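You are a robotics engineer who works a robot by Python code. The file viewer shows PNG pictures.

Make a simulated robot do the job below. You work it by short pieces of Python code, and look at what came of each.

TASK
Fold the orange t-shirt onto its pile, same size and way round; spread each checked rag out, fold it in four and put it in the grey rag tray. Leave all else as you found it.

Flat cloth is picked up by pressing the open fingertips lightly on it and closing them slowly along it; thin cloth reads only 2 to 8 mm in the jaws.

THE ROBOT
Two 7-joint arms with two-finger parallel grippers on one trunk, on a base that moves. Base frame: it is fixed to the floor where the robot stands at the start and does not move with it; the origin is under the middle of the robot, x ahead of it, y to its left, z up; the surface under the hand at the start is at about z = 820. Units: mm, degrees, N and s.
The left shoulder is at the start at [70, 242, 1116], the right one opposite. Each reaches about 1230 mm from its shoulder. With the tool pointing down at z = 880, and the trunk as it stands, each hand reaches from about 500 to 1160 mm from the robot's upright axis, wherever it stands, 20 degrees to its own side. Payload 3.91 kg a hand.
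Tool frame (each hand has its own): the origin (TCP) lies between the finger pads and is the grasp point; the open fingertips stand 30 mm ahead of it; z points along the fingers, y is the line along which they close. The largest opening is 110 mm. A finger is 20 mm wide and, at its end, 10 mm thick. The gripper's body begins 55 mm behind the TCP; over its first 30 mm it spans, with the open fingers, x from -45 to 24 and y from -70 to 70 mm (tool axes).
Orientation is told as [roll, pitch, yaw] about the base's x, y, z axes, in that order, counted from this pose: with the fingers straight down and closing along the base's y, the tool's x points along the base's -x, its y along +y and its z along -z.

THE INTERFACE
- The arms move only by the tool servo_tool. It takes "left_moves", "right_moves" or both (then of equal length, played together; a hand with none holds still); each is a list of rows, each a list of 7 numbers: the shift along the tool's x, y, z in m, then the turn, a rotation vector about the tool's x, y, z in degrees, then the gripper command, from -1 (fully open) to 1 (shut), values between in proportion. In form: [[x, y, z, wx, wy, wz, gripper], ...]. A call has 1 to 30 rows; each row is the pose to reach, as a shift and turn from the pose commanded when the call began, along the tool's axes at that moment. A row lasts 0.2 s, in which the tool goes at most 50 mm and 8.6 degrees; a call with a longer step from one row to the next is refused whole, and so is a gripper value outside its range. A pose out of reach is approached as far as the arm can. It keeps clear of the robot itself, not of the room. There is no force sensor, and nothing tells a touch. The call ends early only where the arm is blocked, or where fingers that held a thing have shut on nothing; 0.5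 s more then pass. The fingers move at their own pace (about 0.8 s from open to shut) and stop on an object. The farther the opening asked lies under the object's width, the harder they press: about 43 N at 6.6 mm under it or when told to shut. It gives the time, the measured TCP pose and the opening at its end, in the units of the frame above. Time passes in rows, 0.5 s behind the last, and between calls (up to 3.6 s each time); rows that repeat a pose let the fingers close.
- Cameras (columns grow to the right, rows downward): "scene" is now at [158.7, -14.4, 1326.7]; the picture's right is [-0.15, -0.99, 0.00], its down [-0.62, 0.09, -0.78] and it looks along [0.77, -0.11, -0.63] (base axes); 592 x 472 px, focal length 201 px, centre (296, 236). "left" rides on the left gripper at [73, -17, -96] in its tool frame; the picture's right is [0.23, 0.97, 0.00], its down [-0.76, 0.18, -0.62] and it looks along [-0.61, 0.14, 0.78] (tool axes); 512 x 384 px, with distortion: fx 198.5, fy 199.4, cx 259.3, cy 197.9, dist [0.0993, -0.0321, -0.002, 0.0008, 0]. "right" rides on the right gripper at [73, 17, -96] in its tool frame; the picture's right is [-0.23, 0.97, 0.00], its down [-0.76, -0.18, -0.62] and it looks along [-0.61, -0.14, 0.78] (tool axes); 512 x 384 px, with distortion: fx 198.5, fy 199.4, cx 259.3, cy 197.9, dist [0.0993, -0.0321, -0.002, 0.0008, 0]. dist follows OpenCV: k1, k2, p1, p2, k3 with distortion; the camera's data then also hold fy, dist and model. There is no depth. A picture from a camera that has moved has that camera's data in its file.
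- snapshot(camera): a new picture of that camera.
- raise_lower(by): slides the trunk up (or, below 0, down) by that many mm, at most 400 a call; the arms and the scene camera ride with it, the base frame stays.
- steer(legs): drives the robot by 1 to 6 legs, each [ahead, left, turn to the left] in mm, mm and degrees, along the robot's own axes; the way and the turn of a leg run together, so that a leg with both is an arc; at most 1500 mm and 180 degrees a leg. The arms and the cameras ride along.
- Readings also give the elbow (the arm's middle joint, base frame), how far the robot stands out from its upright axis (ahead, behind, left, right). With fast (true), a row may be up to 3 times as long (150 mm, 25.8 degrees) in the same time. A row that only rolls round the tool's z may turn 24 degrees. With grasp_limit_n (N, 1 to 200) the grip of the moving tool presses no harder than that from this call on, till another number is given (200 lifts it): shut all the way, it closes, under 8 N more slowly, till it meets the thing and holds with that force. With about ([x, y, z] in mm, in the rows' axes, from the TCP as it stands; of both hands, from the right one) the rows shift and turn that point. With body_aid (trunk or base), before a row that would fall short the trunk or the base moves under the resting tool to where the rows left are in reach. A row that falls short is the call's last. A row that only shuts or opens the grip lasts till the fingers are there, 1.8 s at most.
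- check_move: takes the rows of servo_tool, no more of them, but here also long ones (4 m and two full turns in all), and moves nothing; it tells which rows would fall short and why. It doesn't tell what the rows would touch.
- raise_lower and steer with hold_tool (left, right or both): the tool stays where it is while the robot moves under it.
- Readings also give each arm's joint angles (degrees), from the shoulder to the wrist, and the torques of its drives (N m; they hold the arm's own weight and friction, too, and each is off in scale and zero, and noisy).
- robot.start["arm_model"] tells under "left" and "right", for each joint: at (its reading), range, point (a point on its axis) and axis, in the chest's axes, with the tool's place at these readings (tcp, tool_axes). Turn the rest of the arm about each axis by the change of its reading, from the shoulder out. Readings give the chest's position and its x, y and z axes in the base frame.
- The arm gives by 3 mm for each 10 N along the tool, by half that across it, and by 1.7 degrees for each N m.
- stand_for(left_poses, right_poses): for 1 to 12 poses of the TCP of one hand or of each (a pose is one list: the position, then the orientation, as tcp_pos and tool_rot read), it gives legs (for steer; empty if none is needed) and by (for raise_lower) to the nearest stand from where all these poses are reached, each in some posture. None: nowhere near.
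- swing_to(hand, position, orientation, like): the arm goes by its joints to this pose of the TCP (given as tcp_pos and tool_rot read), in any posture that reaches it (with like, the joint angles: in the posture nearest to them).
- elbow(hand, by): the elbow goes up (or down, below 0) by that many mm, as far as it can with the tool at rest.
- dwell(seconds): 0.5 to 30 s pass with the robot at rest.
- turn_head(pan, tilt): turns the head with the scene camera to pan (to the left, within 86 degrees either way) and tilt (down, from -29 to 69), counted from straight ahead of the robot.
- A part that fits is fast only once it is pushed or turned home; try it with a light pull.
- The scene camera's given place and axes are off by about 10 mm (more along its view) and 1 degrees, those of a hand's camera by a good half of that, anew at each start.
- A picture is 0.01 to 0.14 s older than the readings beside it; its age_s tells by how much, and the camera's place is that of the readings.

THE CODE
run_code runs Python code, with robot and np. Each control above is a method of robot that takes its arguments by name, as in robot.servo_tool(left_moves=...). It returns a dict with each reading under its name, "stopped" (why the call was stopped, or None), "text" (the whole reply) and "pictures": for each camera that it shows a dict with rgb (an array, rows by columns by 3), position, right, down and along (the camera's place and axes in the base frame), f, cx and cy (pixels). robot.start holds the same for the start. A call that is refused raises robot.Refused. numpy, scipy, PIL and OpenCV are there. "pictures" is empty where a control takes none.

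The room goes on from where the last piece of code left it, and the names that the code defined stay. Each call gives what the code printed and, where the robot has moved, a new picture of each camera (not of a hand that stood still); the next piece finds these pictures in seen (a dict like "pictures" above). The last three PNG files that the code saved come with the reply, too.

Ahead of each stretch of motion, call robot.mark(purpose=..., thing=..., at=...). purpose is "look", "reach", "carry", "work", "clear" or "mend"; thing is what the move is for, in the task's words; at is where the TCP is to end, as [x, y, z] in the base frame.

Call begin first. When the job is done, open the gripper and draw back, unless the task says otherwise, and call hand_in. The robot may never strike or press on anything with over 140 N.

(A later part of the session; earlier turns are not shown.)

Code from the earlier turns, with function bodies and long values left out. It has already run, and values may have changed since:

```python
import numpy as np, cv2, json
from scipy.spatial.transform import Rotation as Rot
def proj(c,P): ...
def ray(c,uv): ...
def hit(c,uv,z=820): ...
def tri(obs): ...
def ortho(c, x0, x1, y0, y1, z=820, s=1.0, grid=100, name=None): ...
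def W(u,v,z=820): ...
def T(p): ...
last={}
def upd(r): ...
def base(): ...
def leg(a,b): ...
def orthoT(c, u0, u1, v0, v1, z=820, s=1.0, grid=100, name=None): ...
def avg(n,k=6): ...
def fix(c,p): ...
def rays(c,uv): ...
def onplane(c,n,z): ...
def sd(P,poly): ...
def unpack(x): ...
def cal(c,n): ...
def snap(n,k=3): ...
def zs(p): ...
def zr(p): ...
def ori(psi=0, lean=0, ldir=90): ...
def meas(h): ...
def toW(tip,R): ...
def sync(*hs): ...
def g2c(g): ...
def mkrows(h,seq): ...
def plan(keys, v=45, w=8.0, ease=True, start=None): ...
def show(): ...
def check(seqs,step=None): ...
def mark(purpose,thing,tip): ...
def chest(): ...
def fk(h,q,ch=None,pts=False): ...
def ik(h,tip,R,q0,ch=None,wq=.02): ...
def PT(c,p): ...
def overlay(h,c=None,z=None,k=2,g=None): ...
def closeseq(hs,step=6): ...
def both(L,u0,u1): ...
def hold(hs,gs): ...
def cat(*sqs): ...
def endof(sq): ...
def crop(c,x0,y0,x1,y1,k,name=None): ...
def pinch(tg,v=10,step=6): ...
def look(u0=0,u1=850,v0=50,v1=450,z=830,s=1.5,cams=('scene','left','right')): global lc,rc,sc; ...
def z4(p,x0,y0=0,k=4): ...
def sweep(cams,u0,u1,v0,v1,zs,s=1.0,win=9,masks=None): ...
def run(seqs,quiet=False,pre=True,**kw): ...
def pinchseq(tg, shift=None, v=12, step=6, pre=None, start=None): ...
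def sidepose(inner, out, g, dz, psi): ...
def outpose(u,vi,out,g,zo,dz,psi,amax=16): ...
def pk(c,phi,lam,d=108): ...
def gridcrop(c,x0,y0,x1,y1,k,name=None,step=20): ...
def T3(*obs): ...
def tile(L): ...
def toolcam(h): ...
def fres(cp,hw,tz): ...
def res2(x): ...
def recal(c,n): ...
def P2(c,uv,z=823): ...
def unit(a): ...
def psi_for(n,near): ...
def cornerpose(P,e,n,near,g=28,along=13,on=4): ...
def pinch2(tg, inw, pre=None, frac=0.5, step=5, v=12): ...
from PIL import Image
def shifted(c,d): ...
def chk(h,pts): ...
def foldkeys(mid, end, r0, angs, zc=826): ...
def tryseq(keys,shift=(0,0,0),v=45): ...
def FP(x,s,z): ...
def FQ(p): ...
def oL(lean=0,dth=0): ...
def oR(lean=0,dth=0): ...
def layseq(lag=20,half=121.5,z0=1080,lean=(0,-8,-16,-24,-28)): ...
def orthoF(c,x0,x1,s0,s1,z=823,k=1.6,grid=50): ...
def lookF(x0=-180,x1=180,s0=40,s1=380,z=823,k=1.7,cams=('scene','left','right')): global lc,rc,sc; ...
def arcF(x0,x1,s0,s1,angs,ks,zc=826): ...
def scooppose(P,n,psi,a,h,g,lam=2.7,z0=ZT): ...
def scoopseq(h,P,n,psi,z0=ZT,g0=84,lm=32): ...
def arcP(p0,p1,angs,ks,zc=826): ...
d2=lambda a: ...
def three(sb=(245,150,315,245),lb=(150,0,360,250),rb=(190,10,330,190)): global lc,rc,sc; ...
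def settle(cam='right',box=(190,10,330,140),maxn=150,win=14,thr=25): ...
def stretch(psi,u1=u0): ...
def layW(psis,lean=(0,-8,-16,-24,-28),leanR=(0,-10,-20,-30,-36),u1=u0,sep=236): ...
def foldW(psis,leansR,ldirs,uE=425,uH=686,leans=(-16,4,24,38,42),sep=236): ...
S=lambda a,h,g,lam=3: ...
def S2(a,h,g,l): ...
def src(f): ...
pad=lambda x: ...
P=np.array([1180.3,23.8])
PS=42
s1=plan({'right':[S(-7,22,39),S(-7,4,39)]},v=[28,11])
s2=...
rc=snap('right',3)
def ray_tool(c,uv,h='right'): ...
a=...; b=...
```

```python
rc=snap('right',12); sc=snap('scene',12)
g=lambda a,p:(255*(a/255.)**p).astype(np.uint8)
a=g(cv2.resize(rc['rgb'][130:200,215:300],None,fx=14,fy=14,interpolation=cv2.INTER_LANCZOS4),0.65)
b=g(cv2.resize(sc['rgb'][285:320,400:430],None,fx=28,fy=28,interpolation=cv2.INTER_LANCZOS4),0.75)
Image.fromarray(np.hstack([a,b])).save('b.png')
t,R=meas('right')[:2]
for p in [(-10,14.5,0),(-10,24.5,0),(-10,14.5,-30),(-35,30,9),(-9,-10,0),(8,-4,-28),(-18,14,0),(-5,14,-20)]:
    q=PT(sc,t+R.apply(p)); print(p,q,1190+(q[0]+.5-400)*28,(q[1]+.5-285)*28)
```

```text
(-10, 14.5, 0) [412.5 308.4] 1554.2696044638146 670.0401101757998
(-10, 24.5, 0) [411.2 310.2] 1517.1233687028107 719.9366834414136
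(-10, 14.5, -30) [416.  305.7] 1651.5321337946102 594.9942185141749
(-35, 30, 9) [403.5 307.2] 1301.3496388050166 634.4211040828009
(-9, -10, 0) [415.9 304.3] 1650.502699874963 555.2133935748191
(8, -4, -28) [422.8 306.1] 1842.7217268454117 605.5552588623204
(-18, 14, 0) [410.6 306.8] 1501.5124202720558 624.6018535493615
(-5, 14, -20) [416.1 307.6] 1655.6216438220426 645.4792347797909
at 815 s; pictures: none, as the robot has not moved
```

View /workdir/runs/start0/b.png

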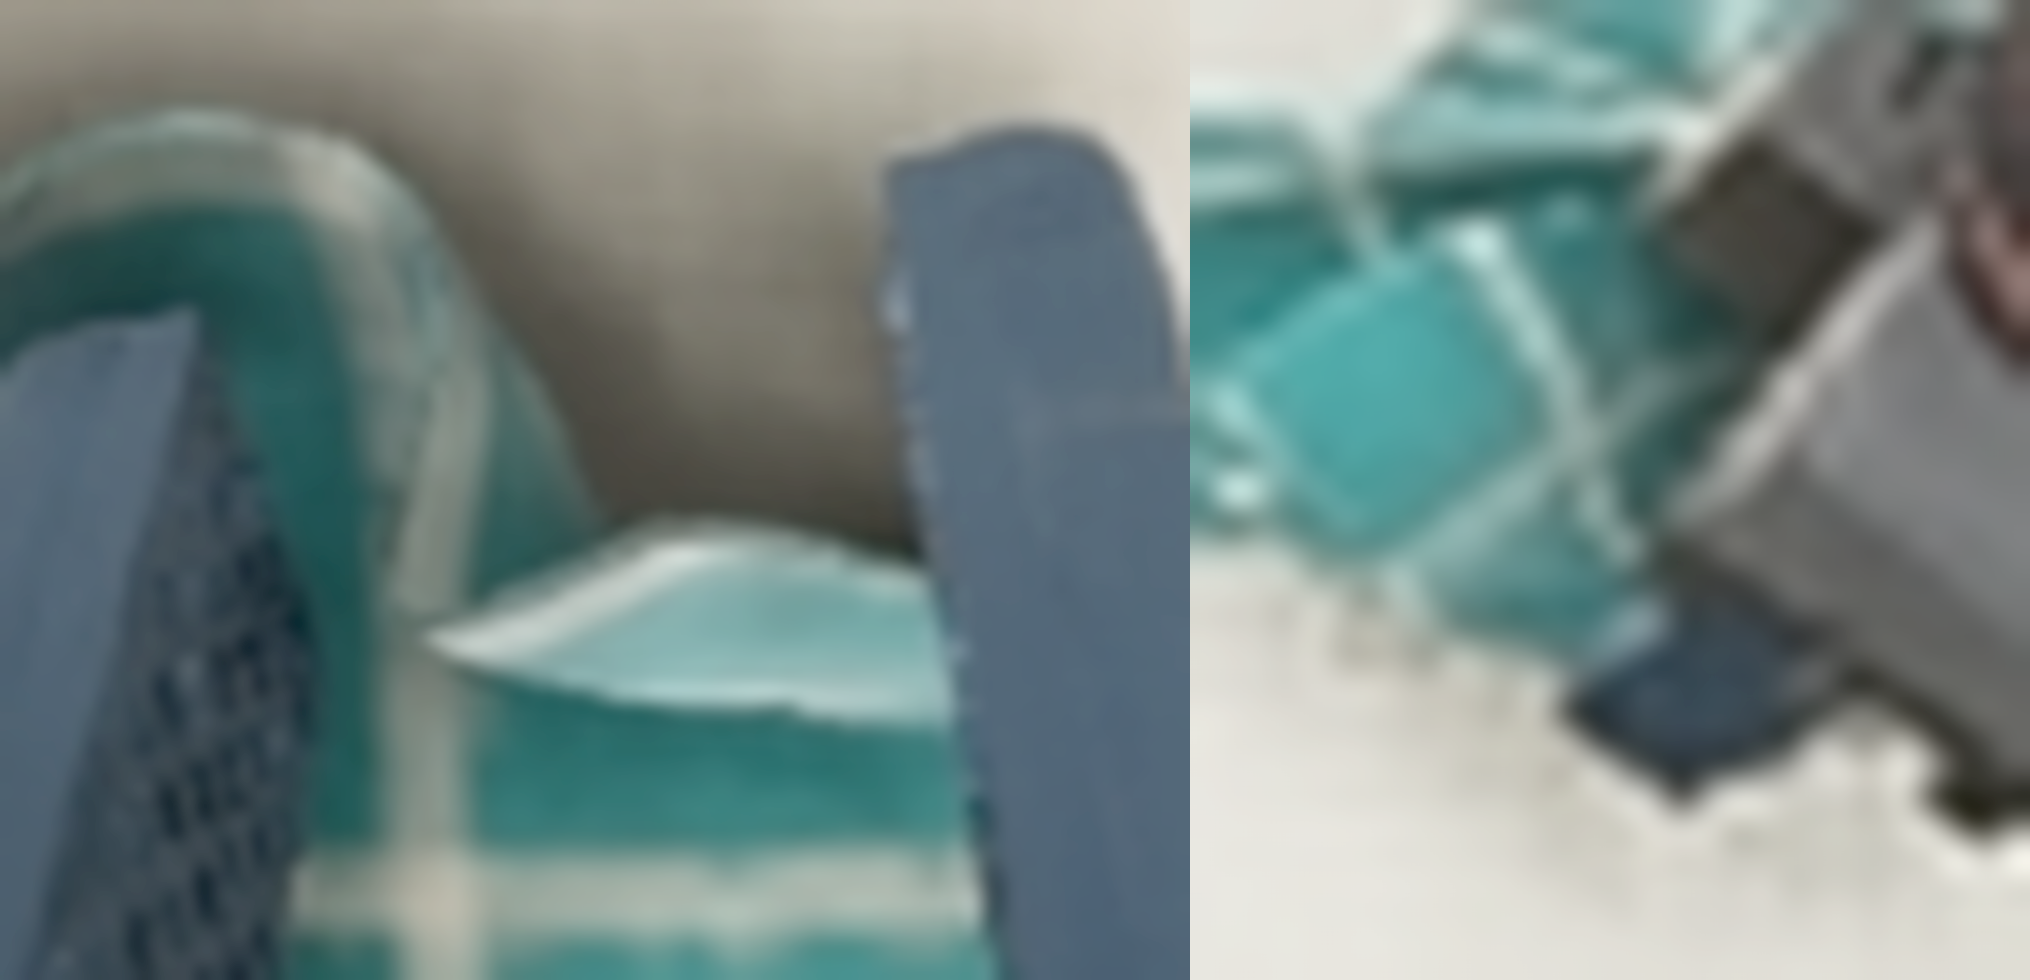

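```python
P=P+4*d2(PS+90)[:2]
run({'right':[S(11,10,33.5),S(6.5,9,38)]})
rc=snap('right',6)
a=g(cv2.resize(rc['rgb'][120:210,200:310],None,fx=10,fy=10,interpolation=cv2.INTER_LANCZOS4),0.65)
sc=snap('scene',8)
b=g(cv2.resize(sc['rgb'][285:321,400:430],None,fx=25,fy=25,interpolation=cv2.INTER_LANCZOS4),0.75)
Image.fromarray(np.hstack([a,b])).save('c.png')
```

```text
2 rows
left tip [200.9 288.6 985.4] err [1.3 0.4 0.4] ang 0.2 gap 39.6 q [ 55  84 -78 106 108 -41 -94] tq [19.36, 24.65, 22.88, 4.34]
right tip [1197.6   44.2  830.7] err [ 1.   0.4 -0.3] ang 0.4 gap 37.6 q [ 48  84 -94 126  52 -58  12] tq [17.35, 24.09, 15.79, 11.06]
t 816.1 chest z 1400.3 base [ 725.1 -380.3   90.2]
at 816 s; pictures: scene, right, c.png
```

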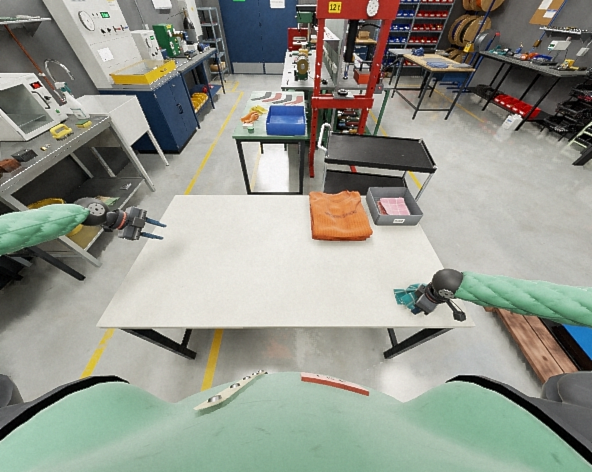

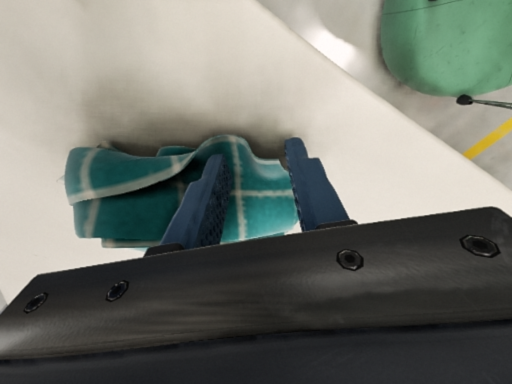

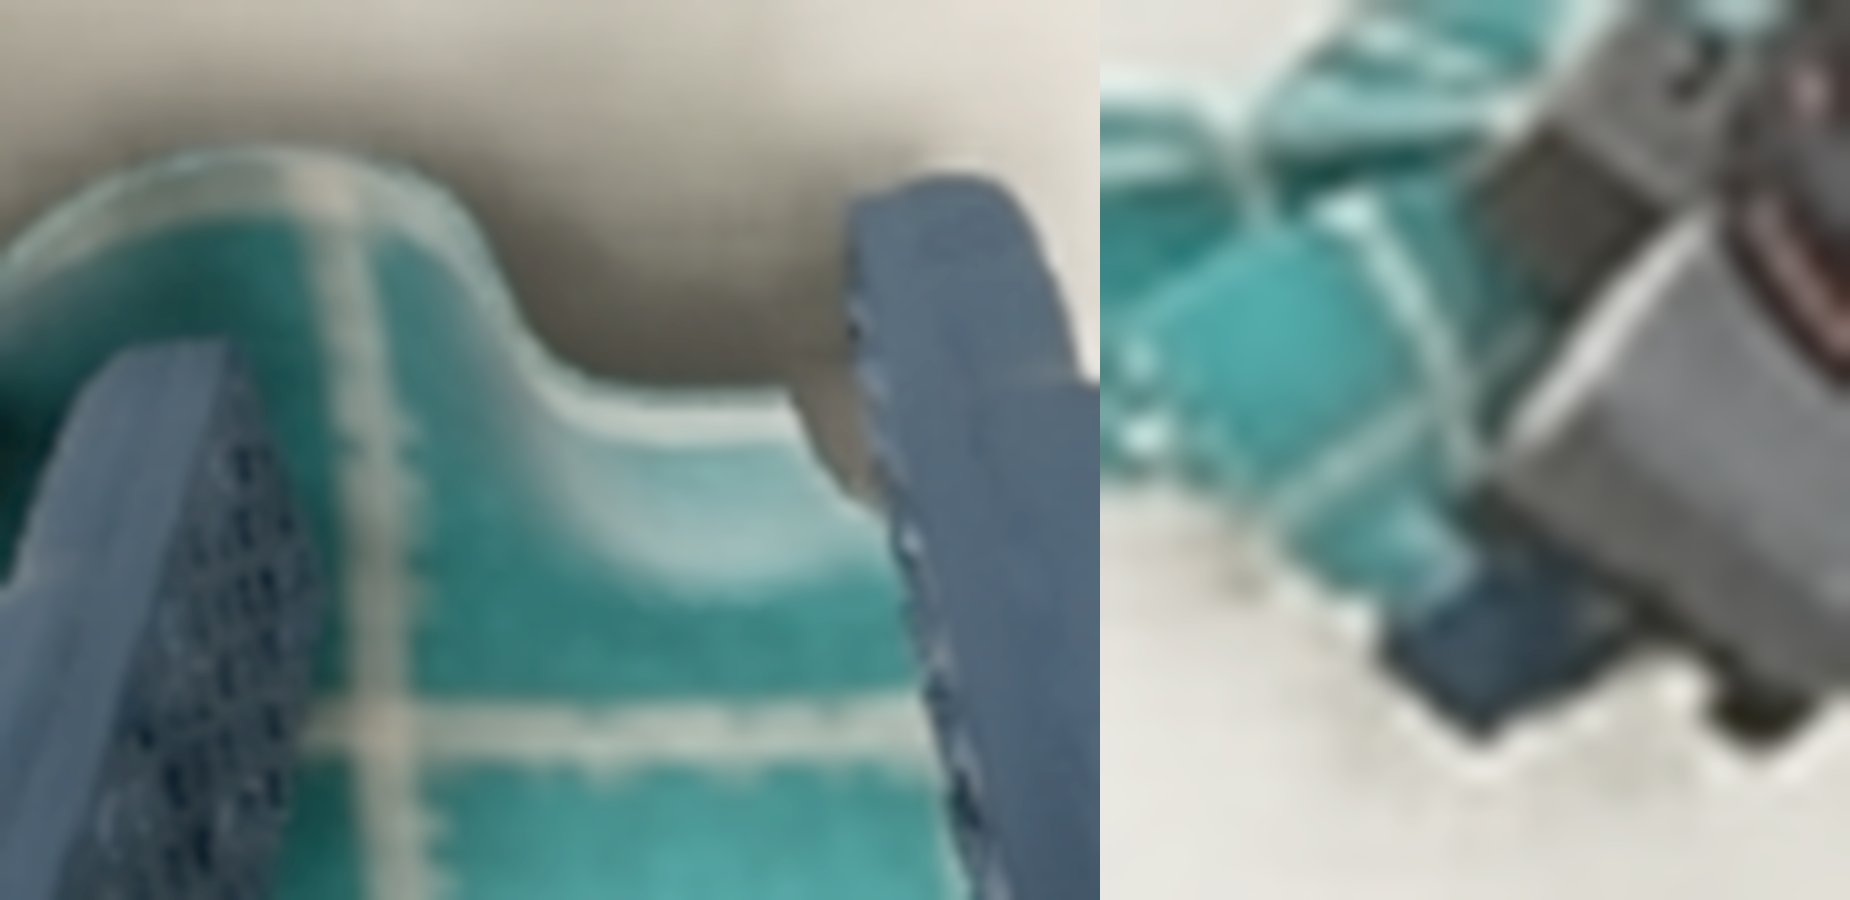

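```python
run({'right':[S(7.5,9.5,30),S(8.5,10,22),S(9.5,11,14),S(10.5,11.5,6),S(13,12,0),S(13,12,0)]})
rc=snap('right',4)
Image.fromarray(g(cv2.resize(rc['rgb'][110:230,190:320],None,fx=8,fy=8,interpolation=cv2.INTER_LANCZOS4),0.65)).save('b.png')
```

```text
6 rows
left tip [200.9 288.4 985.5] err [1.2 0.2 0.5] ang 0.2 gap 39.6 q [ 55  84 -78 106 108 -41 -94] tq [19.74, 23.45, 22.6, 4.41]
right tip [1188.2   36.1  832.9] err [ 0.9  0.6 -0.1] ang 0.3 gap 2.0 q [ 48  84 -94 128  51 -59  14] tq [17.7, 23.39, 15.4, 11.23]
t 818.0 chest z 1400.3 base [ 725.1 -380.2   90.2]
at 818 s; pictures: scene, right, b.png
```

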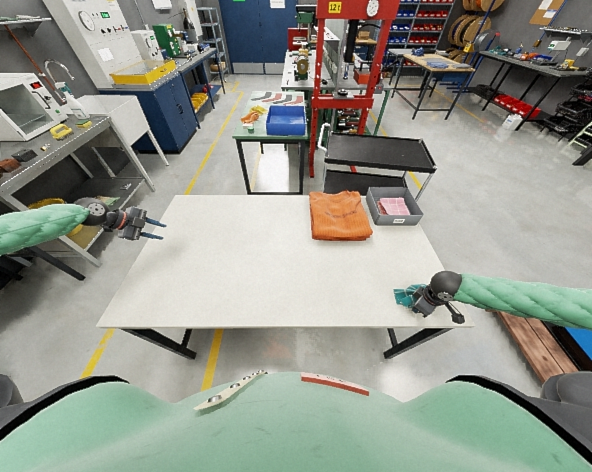

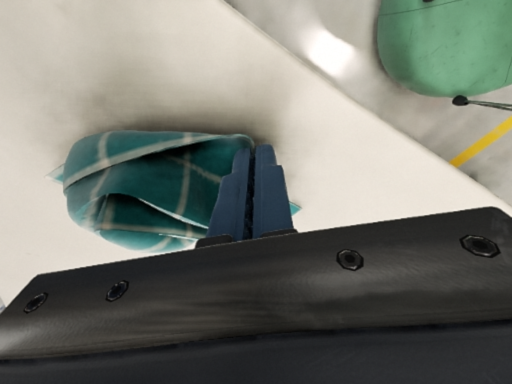

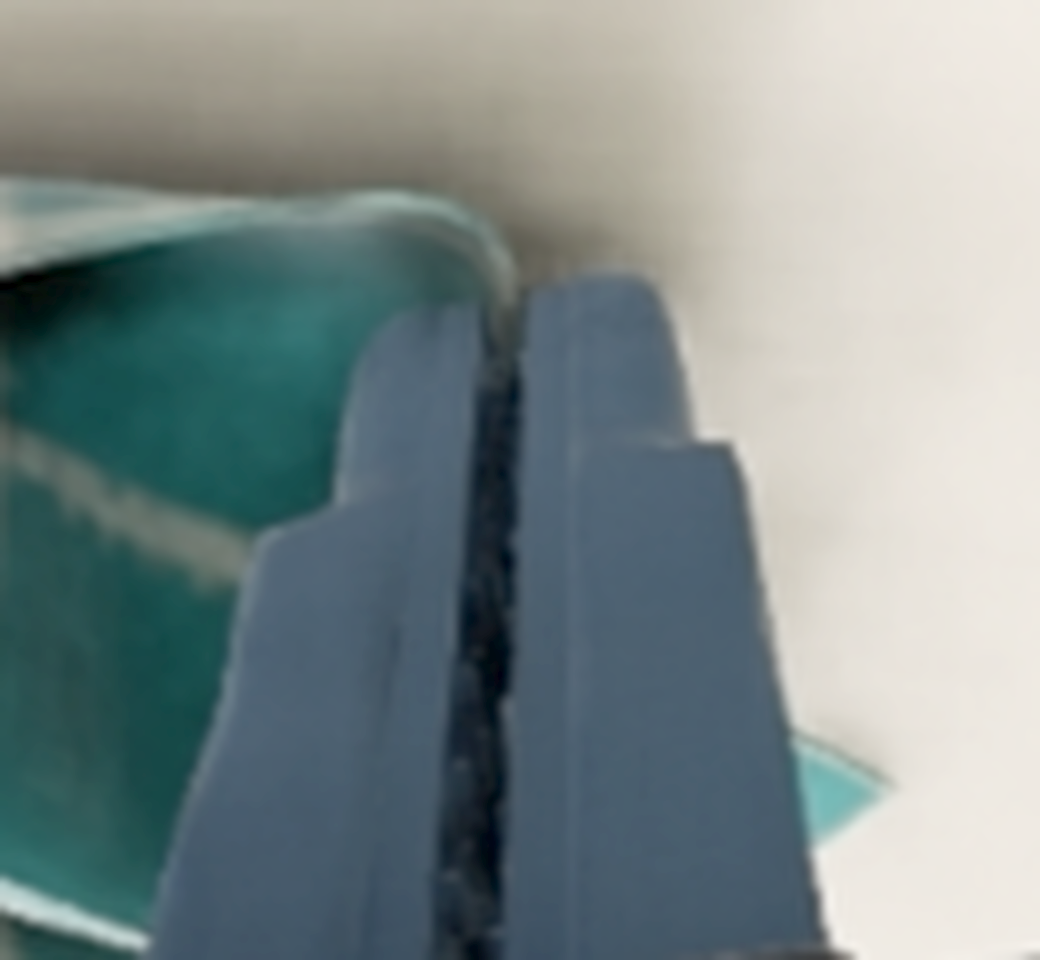

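```python
RL=ori(-42,70,48)
s1=plan({'right':[((1182,42,900),ori(42,2,42),0),((1120,80,1080),ori(45),0),((960,170,1225),ori(52),0),((750,290,1235),ori(60),0),((685,400,1230),ori(65),0)],
         'left':[((215,283,990),ori(-97,38,36),40),((290,255,1010),ori(-82,47,39),40),((390,215,1035),ori(-64,58,43),40),((500,195,1045),ori(-47,67,47),40),((560,222,1045),RL,40)]},v=[25,42,42,40,28])
print(check(s1)['text'])
mark('work','teal checked rag',(685,400,1230))
run(s1)
upd(robot.dwell(seconds=2))
print(T(last['right_elbow']),T(last['left_elbow']))
sc=snap('scene',5); lc=snap('left',4); rc=snap('right',3)
Image.fromarray(np.hstack([crop(sc,250,150,320,250,9),crop(lc,140,0,380,300,3),crop(rc,170,0,350,225,4)])).save('c.png')
```

```text
25 rows: every row is in reach
every row is in reach
25 rows
left tip [ 559.6  222.1 1045. ] err [-0.4  0.1 -0. ] ang 0.3 gap 39.6 q [ 20  65 -52 136   7 -26  49] tq [16.2, 25.12, 17.26, 12.81]
right tip [ 684.7  399.1 1230.9] err [-0.3 -0.9  0.9] ang 0.3 gap 1.6 q [ 87  24 -80  96  88 -99   7] tq [56.86, 1.19, 22.71, 4.98]
t 823.9 chest z 1399.5 base [ 725.1 -380.2   90.2]
[1148.5  201.4 1379. ] [   2.  -205.8 1169. ]
at 829 s; pictures: scene, right, left
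```

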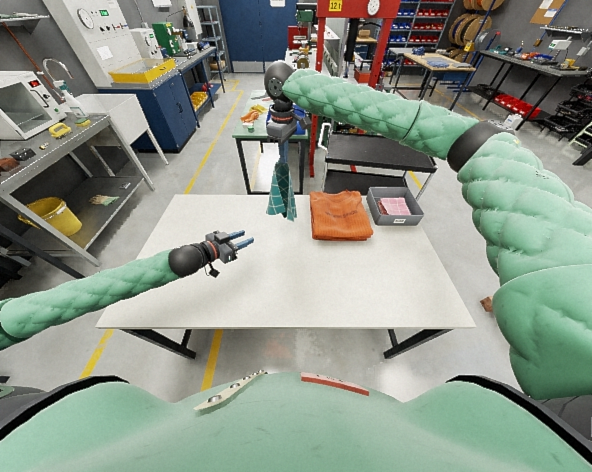

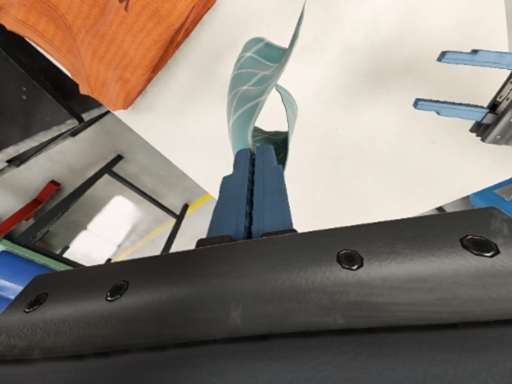

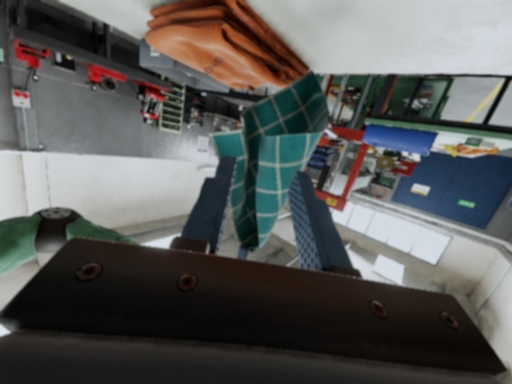

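View /workdir/runs/start0/c.png

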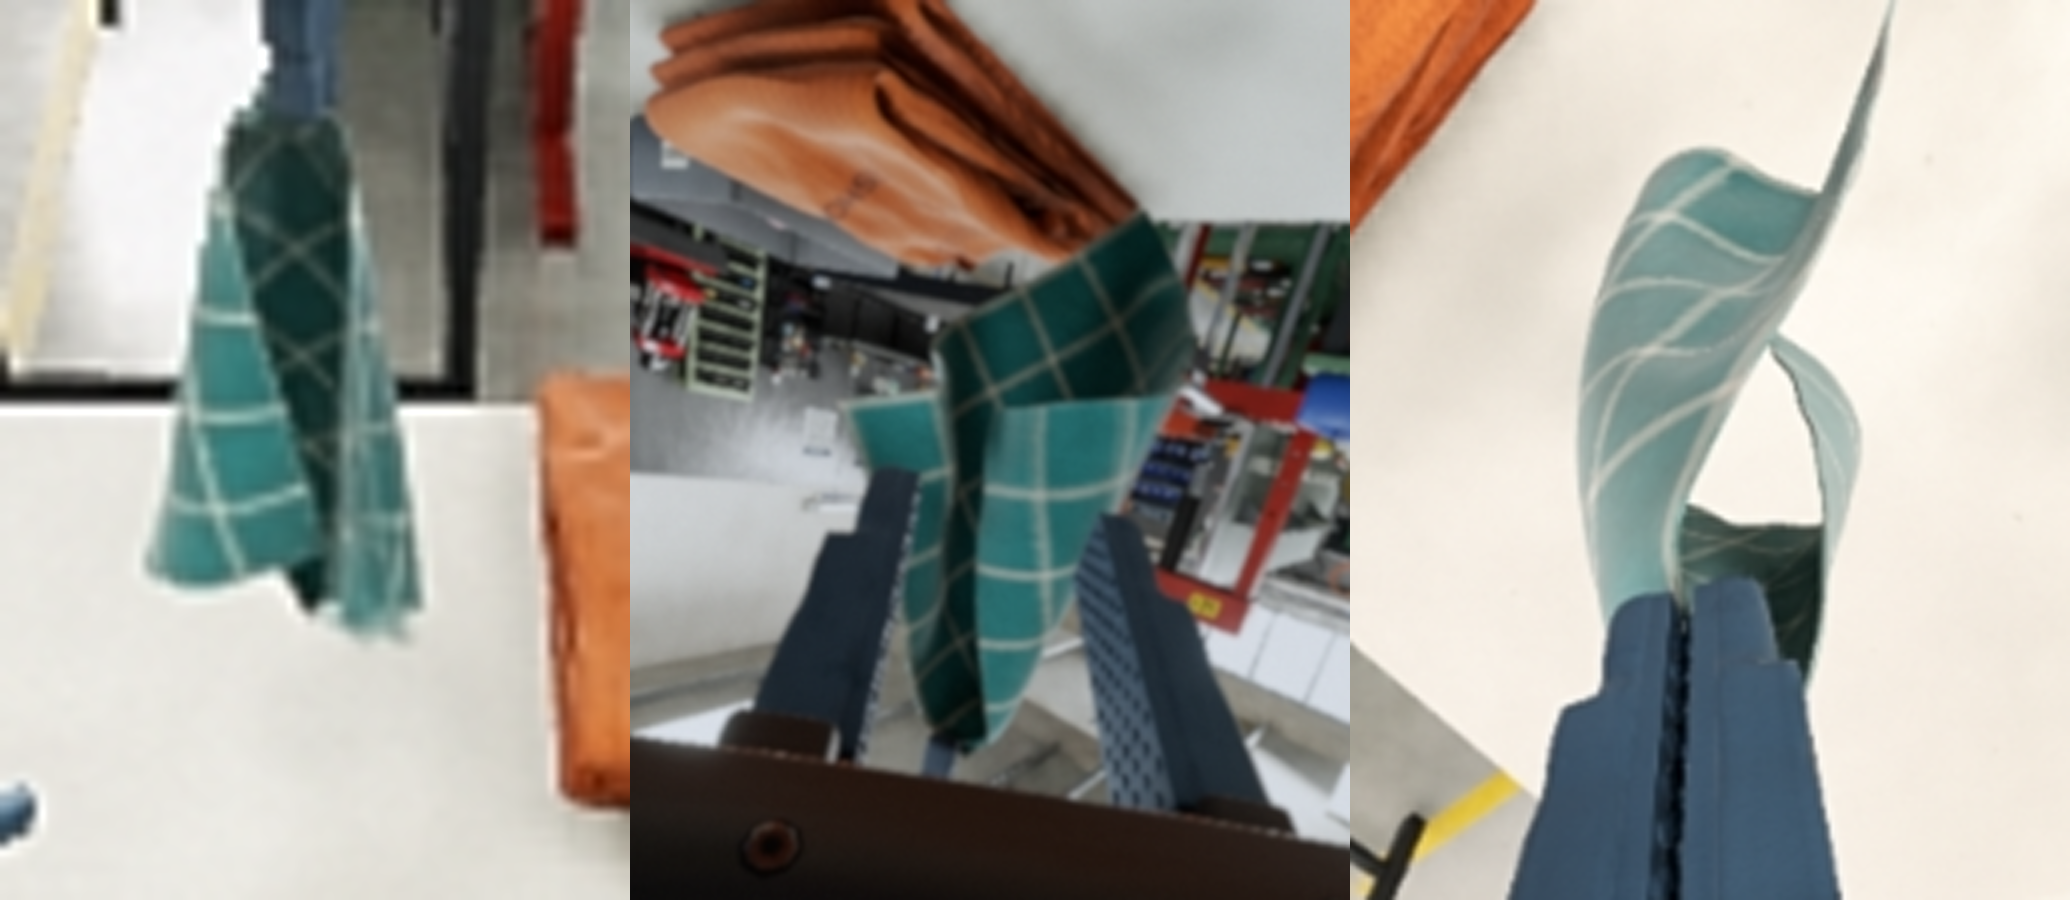

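```python
print('A',T3((sc,(284.2,210.5)),(lc,(263,134.7)),(rc,(274.6,84.6))))
print('A lr',T3((lc,(263,134.7)),(rc,(274.6,84.6))))
print('B',T3((sc,(294.5,221)),(lc,(209,134))))
CA=T3((lc,(263,134.7)),(rc,(274.6,84.6)))[0]
for uv in [(285,91),(292,99),(297,107)]: print(P2(rc,uv,CA[2]-3),P2(rc,uv,CA[2]-12))
print('line1',T3((sc,(276.5,214.3)),(lc,(277,133.5))))
gridcrop(lc,230,90,350,210,8,10,'a.png') if False else None
Image.fromarray(np.hstack([crop(lc,235,100,345,210,8),g(crop(rc,255,60,320,170,8),1.5)])).save('b.png')
```

```text
A (array([ 680.3,  376. , 1023.5]), array([3.6, 3.3, 4.5]))
A lr (array([ 677.8,  373.9, 1021.6]), array([2.9, 2.9]))
B (array([ 726. ,  305.9, 1037.9]), array([0.4, 0.4]))
[ 659.   368.4 1018.6] [ 656.9  368.7 1009.6]
[ 643.8  365.7 1018.6] [ 641.3  365.9 1009.6]
[ 629.7  365.4 1018.6] [ 626.8  365.6 1009.6]
line1 (array([ 650.9,  365.6, 1014.8]), array([0.2, 0.2]))
at 829 s; pictures: b.png
```

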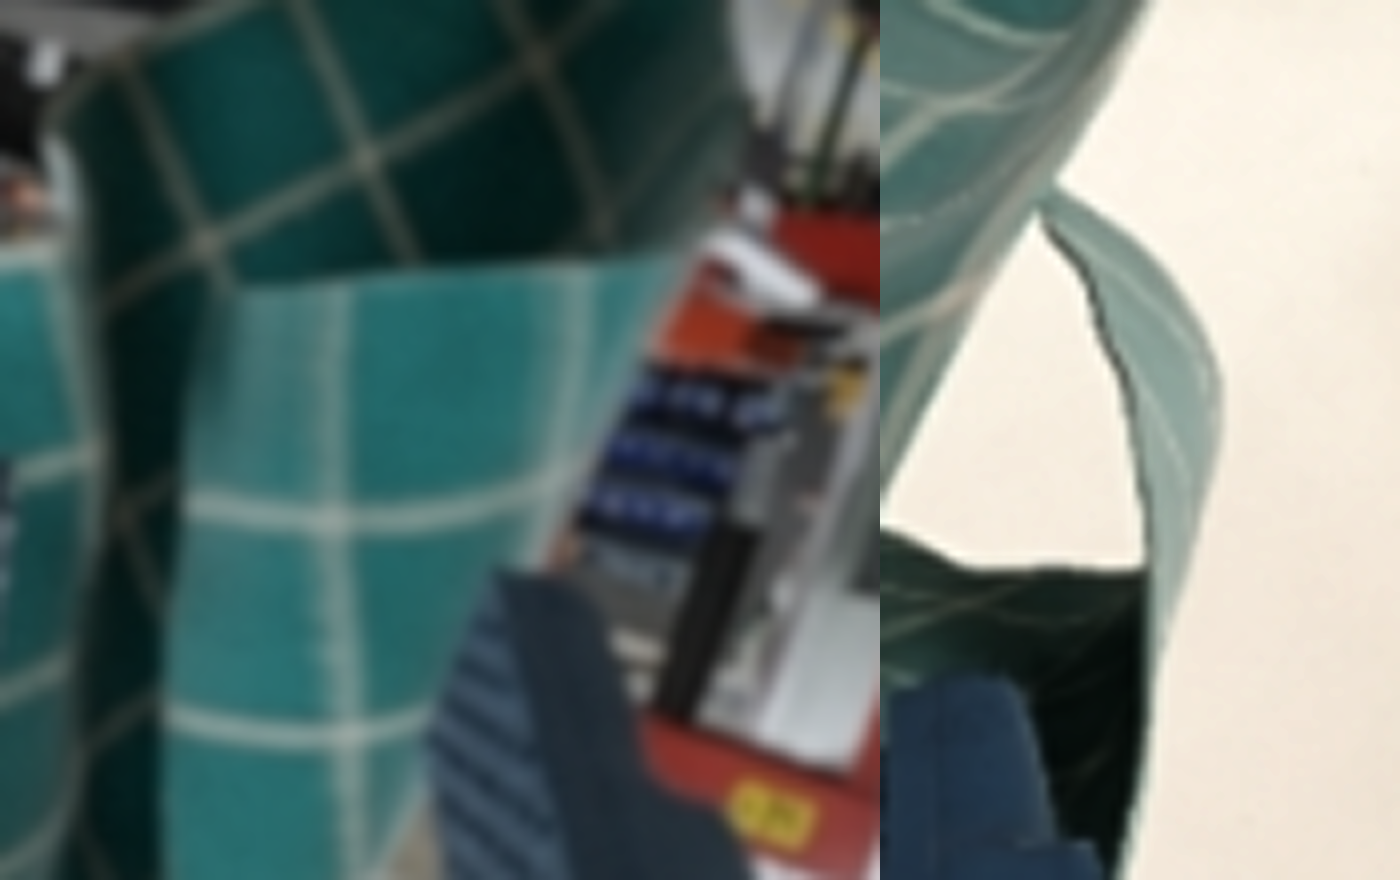

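View /workdir/runs/start0/b.png

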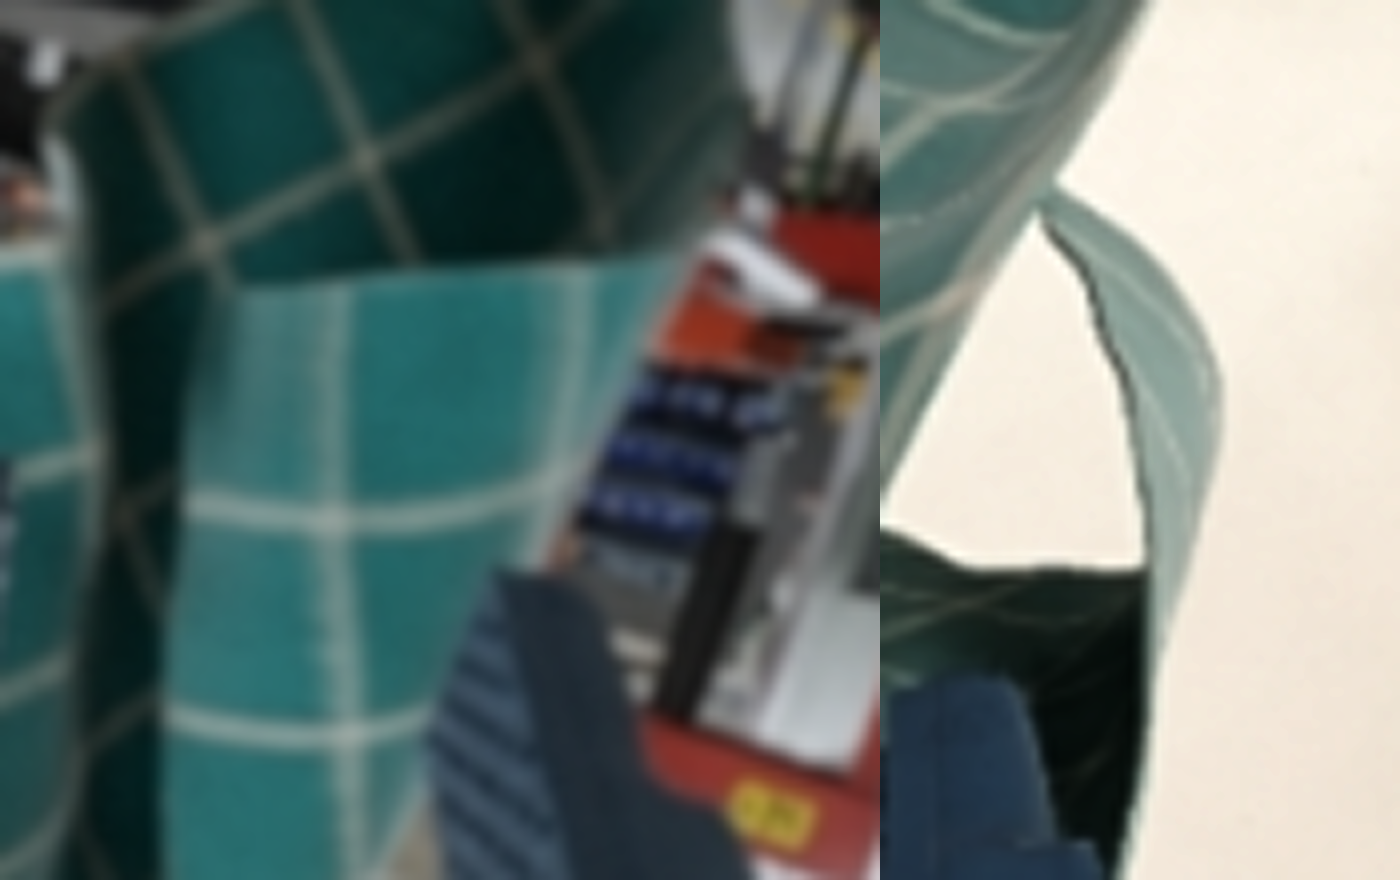

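```python
print([ (j['range']) for j in robot.start['arm_model']['right']['joints']] if isinstance(robot.start['arm_model']['right'],dict) and 'joints' in robot.start['arm_model']['right'] else robot.start['arm_model']['right'])
print('D',T3((sc,(284.5,217.5)),(lc,(311,70.5))))
print('bend',T3((lc,(243,112)),(rc,(257,37.5))))
import scipy.sparse as sp
from scipy.optimize import minimize
NN=22; hh=261/(NN-1); idx=np.arange(NN*NN).reshape(NN,NN)
def Dm(terms,sl):
    rows=None; M=None
    base=idx[sl]; m=base.size
    M=sp.csr_matrix((m,NN*NN))
    for (di,dj,c) in terms: M=M+sp.csr_matrix((np.full(m,c),(np.arange(m),(base+di*NN+dj).ravel())),shape=(m,NN*NN))
    return M
s_=np.s_
Duu=Dm([(-1,0,1),(0,0,-2),(1,0,1)],s_[1:-1,:])/hh**2; Dvv=Dm([(0,-1,1),(0,0,-2),(0,1,1)],s_[:,1:-1])/hh**2
Duv=Dm([(0,0,1),(1,1,1),(1,0,-1),(0,1,-1)],s_[:-1,:-1])/hh**2
KB=(Duu.T@Duu+Dvv.T@Dvv+2*Duv.T@Duv).tocsr()
Du=Dm([(0,0,-1),(1,0,1)],s_[:-1,:])/hh; Dv=Dm([(0,0,-1),(0,1,1)],s_[:,:-1])/hh
Cu=Dm([(0,0,-.5),(1,0,.5),(0,1,-.5),(1,1,.5)],s_[:-1,:-1])/hh; Cv=Dm([(0,0,-.5),(0,1,.5),(1,0,-.5),(1,1,.5)],s_[:-1,:-1])/hh
mw=np.outer(np.r_[.5,np.ones(NN-2),.5],np.r_[.5,np.ones(NN-2),.5]).ravel()
II,JJ=np.meshgrid(np.arange(NN),np.arange(NN),indexing='ij'); II=II.ravel(); JJ=JJ.ravel()
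def hang(Rh,X0=None,Lb=20,ks=3000,kk=30000,depth=22,ni=2,nj=3,it=4000):
    # i: along thin hem (tool -x), j: along white hem (tool +z)
    flat=Rh.apply(np.c_[7-II*hh,0*II,-depth+JJ*hh]); fix=(II<ni)&(JJ<nj)
    X=flat.copy() if X0 is None else X0.copy(); X[fix]=flat[fix]; B=Lb**3
    def f(x):
        X[~fix]=x.reshape(-1,3)
        KX=KB@X; e=.5*B*np.sum(X*KX)+mw@X[:,2]; G=B*KX; G[:,2]+=mw
        for D in (Du,Dv):
            d=D@X; l=np.linalg.norm(d,axis=1); e+=.5*kk*np.sum((l-1)**2); G+=D.T@(d*(kk*(l-1)/l)[:,None])
        a=Cu@X; b=Cv@X; s=np.sum(a*b,1); e+=.5*ks*np.sum(s*s); G+=Cu.T@(b*(ks*s)[:,None])+Cv.T@(a*(ks*s)[:,None])
        return e,G[~fix].ravel()
    r=minimize(f,X[~fix].ravel(),jac=True,method='L-BFGS-B',options=dict(maxiter=it,maxfun=2*it,ftol=1e-14,gtol=1e-4,maxcor=20))
    X[~fix]=r.x.reshape(-1,3); return X
def rep(X):
    Y=X.reshape(NN,NN,3); o=[]
    for nm,c,d in (('A',Y[-1,0],Y[-1,0]-Y[-1,2]),('B',Y[0,-1],Y[0,-1]-Y[2,-1])):
        o.append('%s %s tipdir %d'%(nm,np.round(c).astype(int),np.degrees(np.arctan2(d[1],d[0]))%360))
    return ' | '.join(o)+' | D %s'%np.round(Y[-1,-1]).astype(int)
Rn=ori(65); import time; t0=time.time()
fl=Rn.apply(np.c_[7-II*hh,0*II,-22+JJ*hh]); X0=fl+np.outer(((II-JJ)*hh)**2/600,-d2(65))
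print('obs A (-3,-21,-210) tipdir ~20; B (41,-93,-193) tipdir ~285')
XS={}
for Lb,ks in ((20,3000),(25,3000),(20,500)):
    XS[Lb,ks]=hang(Rn,X0,Lb=Lb,ks=ks); print(Lb,ks,rep(XS[Lb,ks]),round(time.time()-t0,1))
```

```text
{'at': [101.23, 55.15, -90.34, 96.07, -82.92, 97.86, -138.53], 'range': [[-66.0, 170.0], [-23.0, 147.0], [-147.0, 147.0], [2.0, 144.0], [-164.0, 164.0], [-115.0, 115.0], [-172.0, 172.0]], 'point': [[59.8, -155.8, 1.3], [59.8, -242.4, 1.3], [150.6, -375.5, 20.2], [392.3, -665.0, 70.3], [534.4, -588.4, 98.8], [785.9, -366.0, 149.0], [786.8, -366.0, 94.1]], 'axis': [[0.0, -1.0, 0.0001], [0.2036, -0.0001, -0.9791], [0.5595, -0.8206, 0.1164], [-0.1988, 0.0035, 0.98], [0.7409, 0.6551, 0.1479], [-0.6611, 0.7502, -0.0111], [0.0158, -0.0009, -0.9999]], 'slides': [False, False, False, False, False, False, False], 'tcp': [788.9, -366.1, -40.9], 'tool_axes': [[-0.9999, 0.0014, -0.0158], [0.0014, 1.0, -0.0008], [0.0158, -0.0009, -0.9999]]}
D (array([676.5, 457.7, 905.9]), array([1.2, 1.2]))
bend (array([727.9, 366.8, 995. ]), array([1.8, 1.8]))
obs A (-3,-21,-210) tipdir ~20; B (41,-93,-193) tipdir ~285
20 3000 A [  69    4 -211] tipdir 41 | B [  11  -63 -230] tipdir 247 | D [ -57   27 -345] 1.5
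25 3000 A [  67  -51 -205] tipdir 7 | B [  34  -64 -227] tipdir 259 | D [ -61   39 -344] 2.9
20 500 A [  66   35 -213] tipdir 61 | B [  -3  -73 -227] tipdir 232 | D [ -42   18 -374] 4.3
at 829 s; pictures: none, as the robot has not moved
```

```python
def leanori(psi,ip,op):
    w=ip*d2(psi-90)+op*d2(psi+180); return ori(psi,np.linalg.norm(w),np.degrees(np.arctan2(w[1],w[0])))
X65=XS[25,3000]; Xb=Rot.from_euler('z',-65,degrees=True).apply(X65)
for ip,op in ((25,0),(45,0),(65,0),(0,25),(0,45),(25,25),(25,45),(45,25),(45,45),(0,-30),(30,-30)):
    X=Xb.copy()
    for k in (.34,.67,1): X=hang(leanori(0,ip*k,op*k),X,Lb=25,it=1500 if k<1 else 4000)
    XS[ip,op,'l']=X; print(ip,op,rep(X))
```

```text
25 0 A [ -91  -26 -206] tipdir 247 | B [ -90  -45 -215] tipdir 174 | D [  49   44 -349]
45 0 A [-107   42 -210] tipdir 203 | B [-109  -16 -205] tipdir 148 | D [  54    2 -353]
65 0 A [ -84   71 -225] tipdir 174 | B [ -88   43 -204] tipdir 106 | D [  44  -42 -353]
0 25 A [ -70   61 -203] tipdir 192 | B [-109   40 -207] tipdir 134 | D [  63  -14 -346]
0 45 A [ -22  110 -203] tipdir 152 | B [-118   65 -194] tipdir 125 | D [  38  -36 -350]
25 25 A [ -89   56 -205] tipdir 200 | B [-118   -2 -204] tipdir 149 | D [  58    1 -351]
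25 45 A [ -51  113 -205] tipdir 158 | B [-115   39 -198] tipdir 121 | D [  40  -29 -352]
45 25 A [ -84   91 -209] tipdir 173 | B [-109   18 -201] tipdir 127 | D [  47  -22 -353]
45 45 A [ -59  120 -210] tipdir 147 | B [ -99   39 -200] tipdir 110 | D [  37  -39 -353]
0 -30 A [   4  -94 -205] tipdir 319 | B [  11  -86 -220] tipdir 238 | D [ -24   65 -347]
30 -30 A [ -98  -38 -211] tipdir 248 | B [ -81  -59 -214] tipdir 179 | D [  44   43 -352]
at 829 s; pictures: none, as the robot has not moved
```

```python
s1=plan({'right':[((700,340,1240),ori(50,43,243),0)],'left':[((475,310,1045),ori(-62,70,28),40)]},v=22,w=5.5)
print(check(s1)['text'])
mark('reach','teal checked rag',(475,310,1045))
run(s1)
upd(robot.dwell(seconds=1.5))
print(T(last['right_elbow']),T(last['left_elbow']))
sc=snap('scene',5); lc=snap('left',4); rc=snap('right',3)
Image.fromarray(np.hstack([crop(sc,240,160,320,260,9),crop(lc,140,0,380,300,3)])).save('b.png')
```

```text
10 rows: every row is in reach
every row is in reach
10 rows
left tip [ 475.5  310.2 1044.3] err [ 0.5  0.2 -0.7] ang 0.1 gap 39.6 q [  89   70 -122  116   24   14   44] tq [26.89, 1.34, 20.13, 6.46]
right tip [ 702.1  338.8 1241.7] err [ 2.1 -1.2  1.7] ang 0.2 gap 1.6 q [  76   26  -69   89  121 -102   20] tq [57.09, 1.98, 22.02, 7.98]
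t 832.1 chest z 1402.0 base [ 725.1 -380.2   90.2]
[1173.8  180.8 1298. ] [ -16.9  -95.6 1380. ]
at 837 s; pictures: scene, right, left, b.png
```

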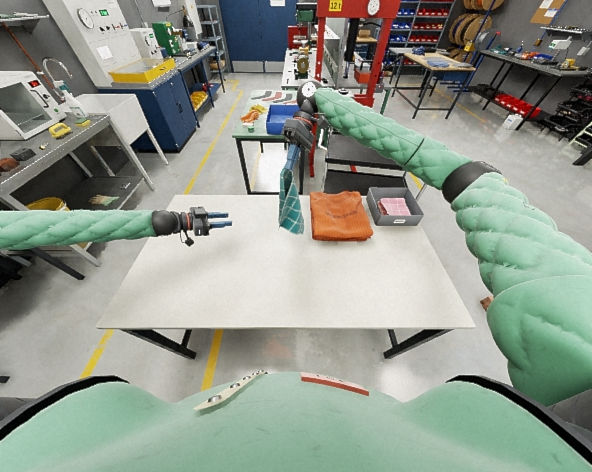

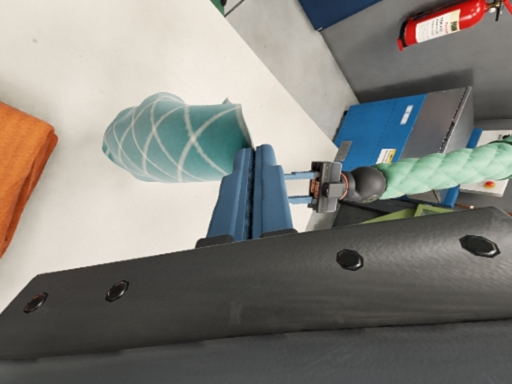

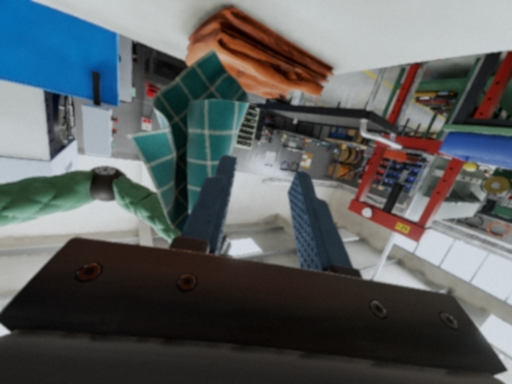

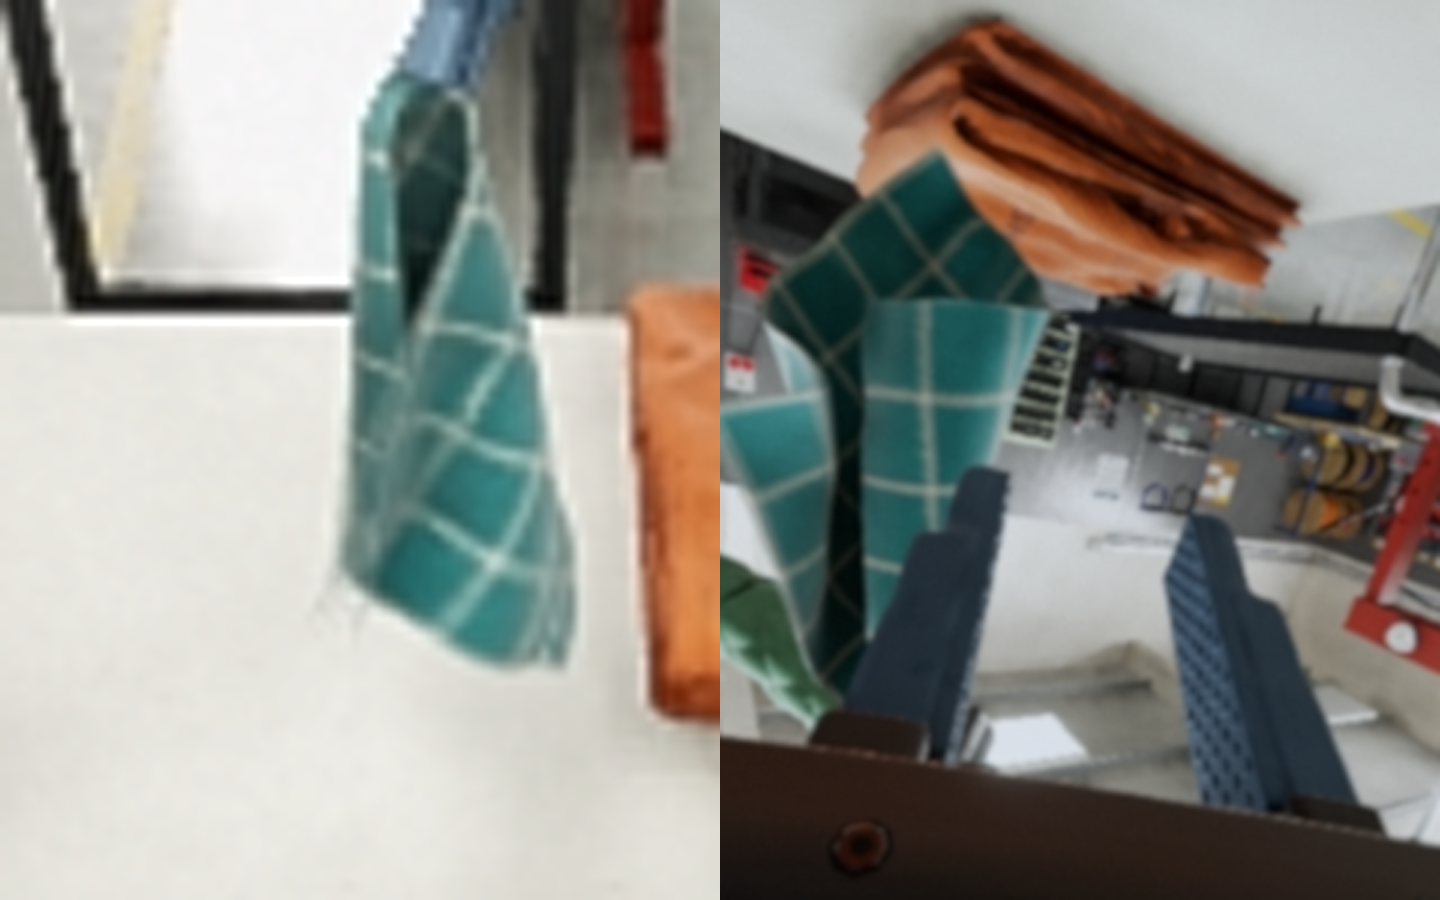

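```python
sc=snap('scene',10); lc=snap('left',6); rc=snap('right',4)
Image.fromarray(np.hstack([g(crop(lc,115,90,215,190,9),.8),crop(sc,265,195,310,240,20),crop(rc,200,80,260,180,9)])).save('c.png')
```

```text
at 837 s; pictures: none, as the robot has not moved
```

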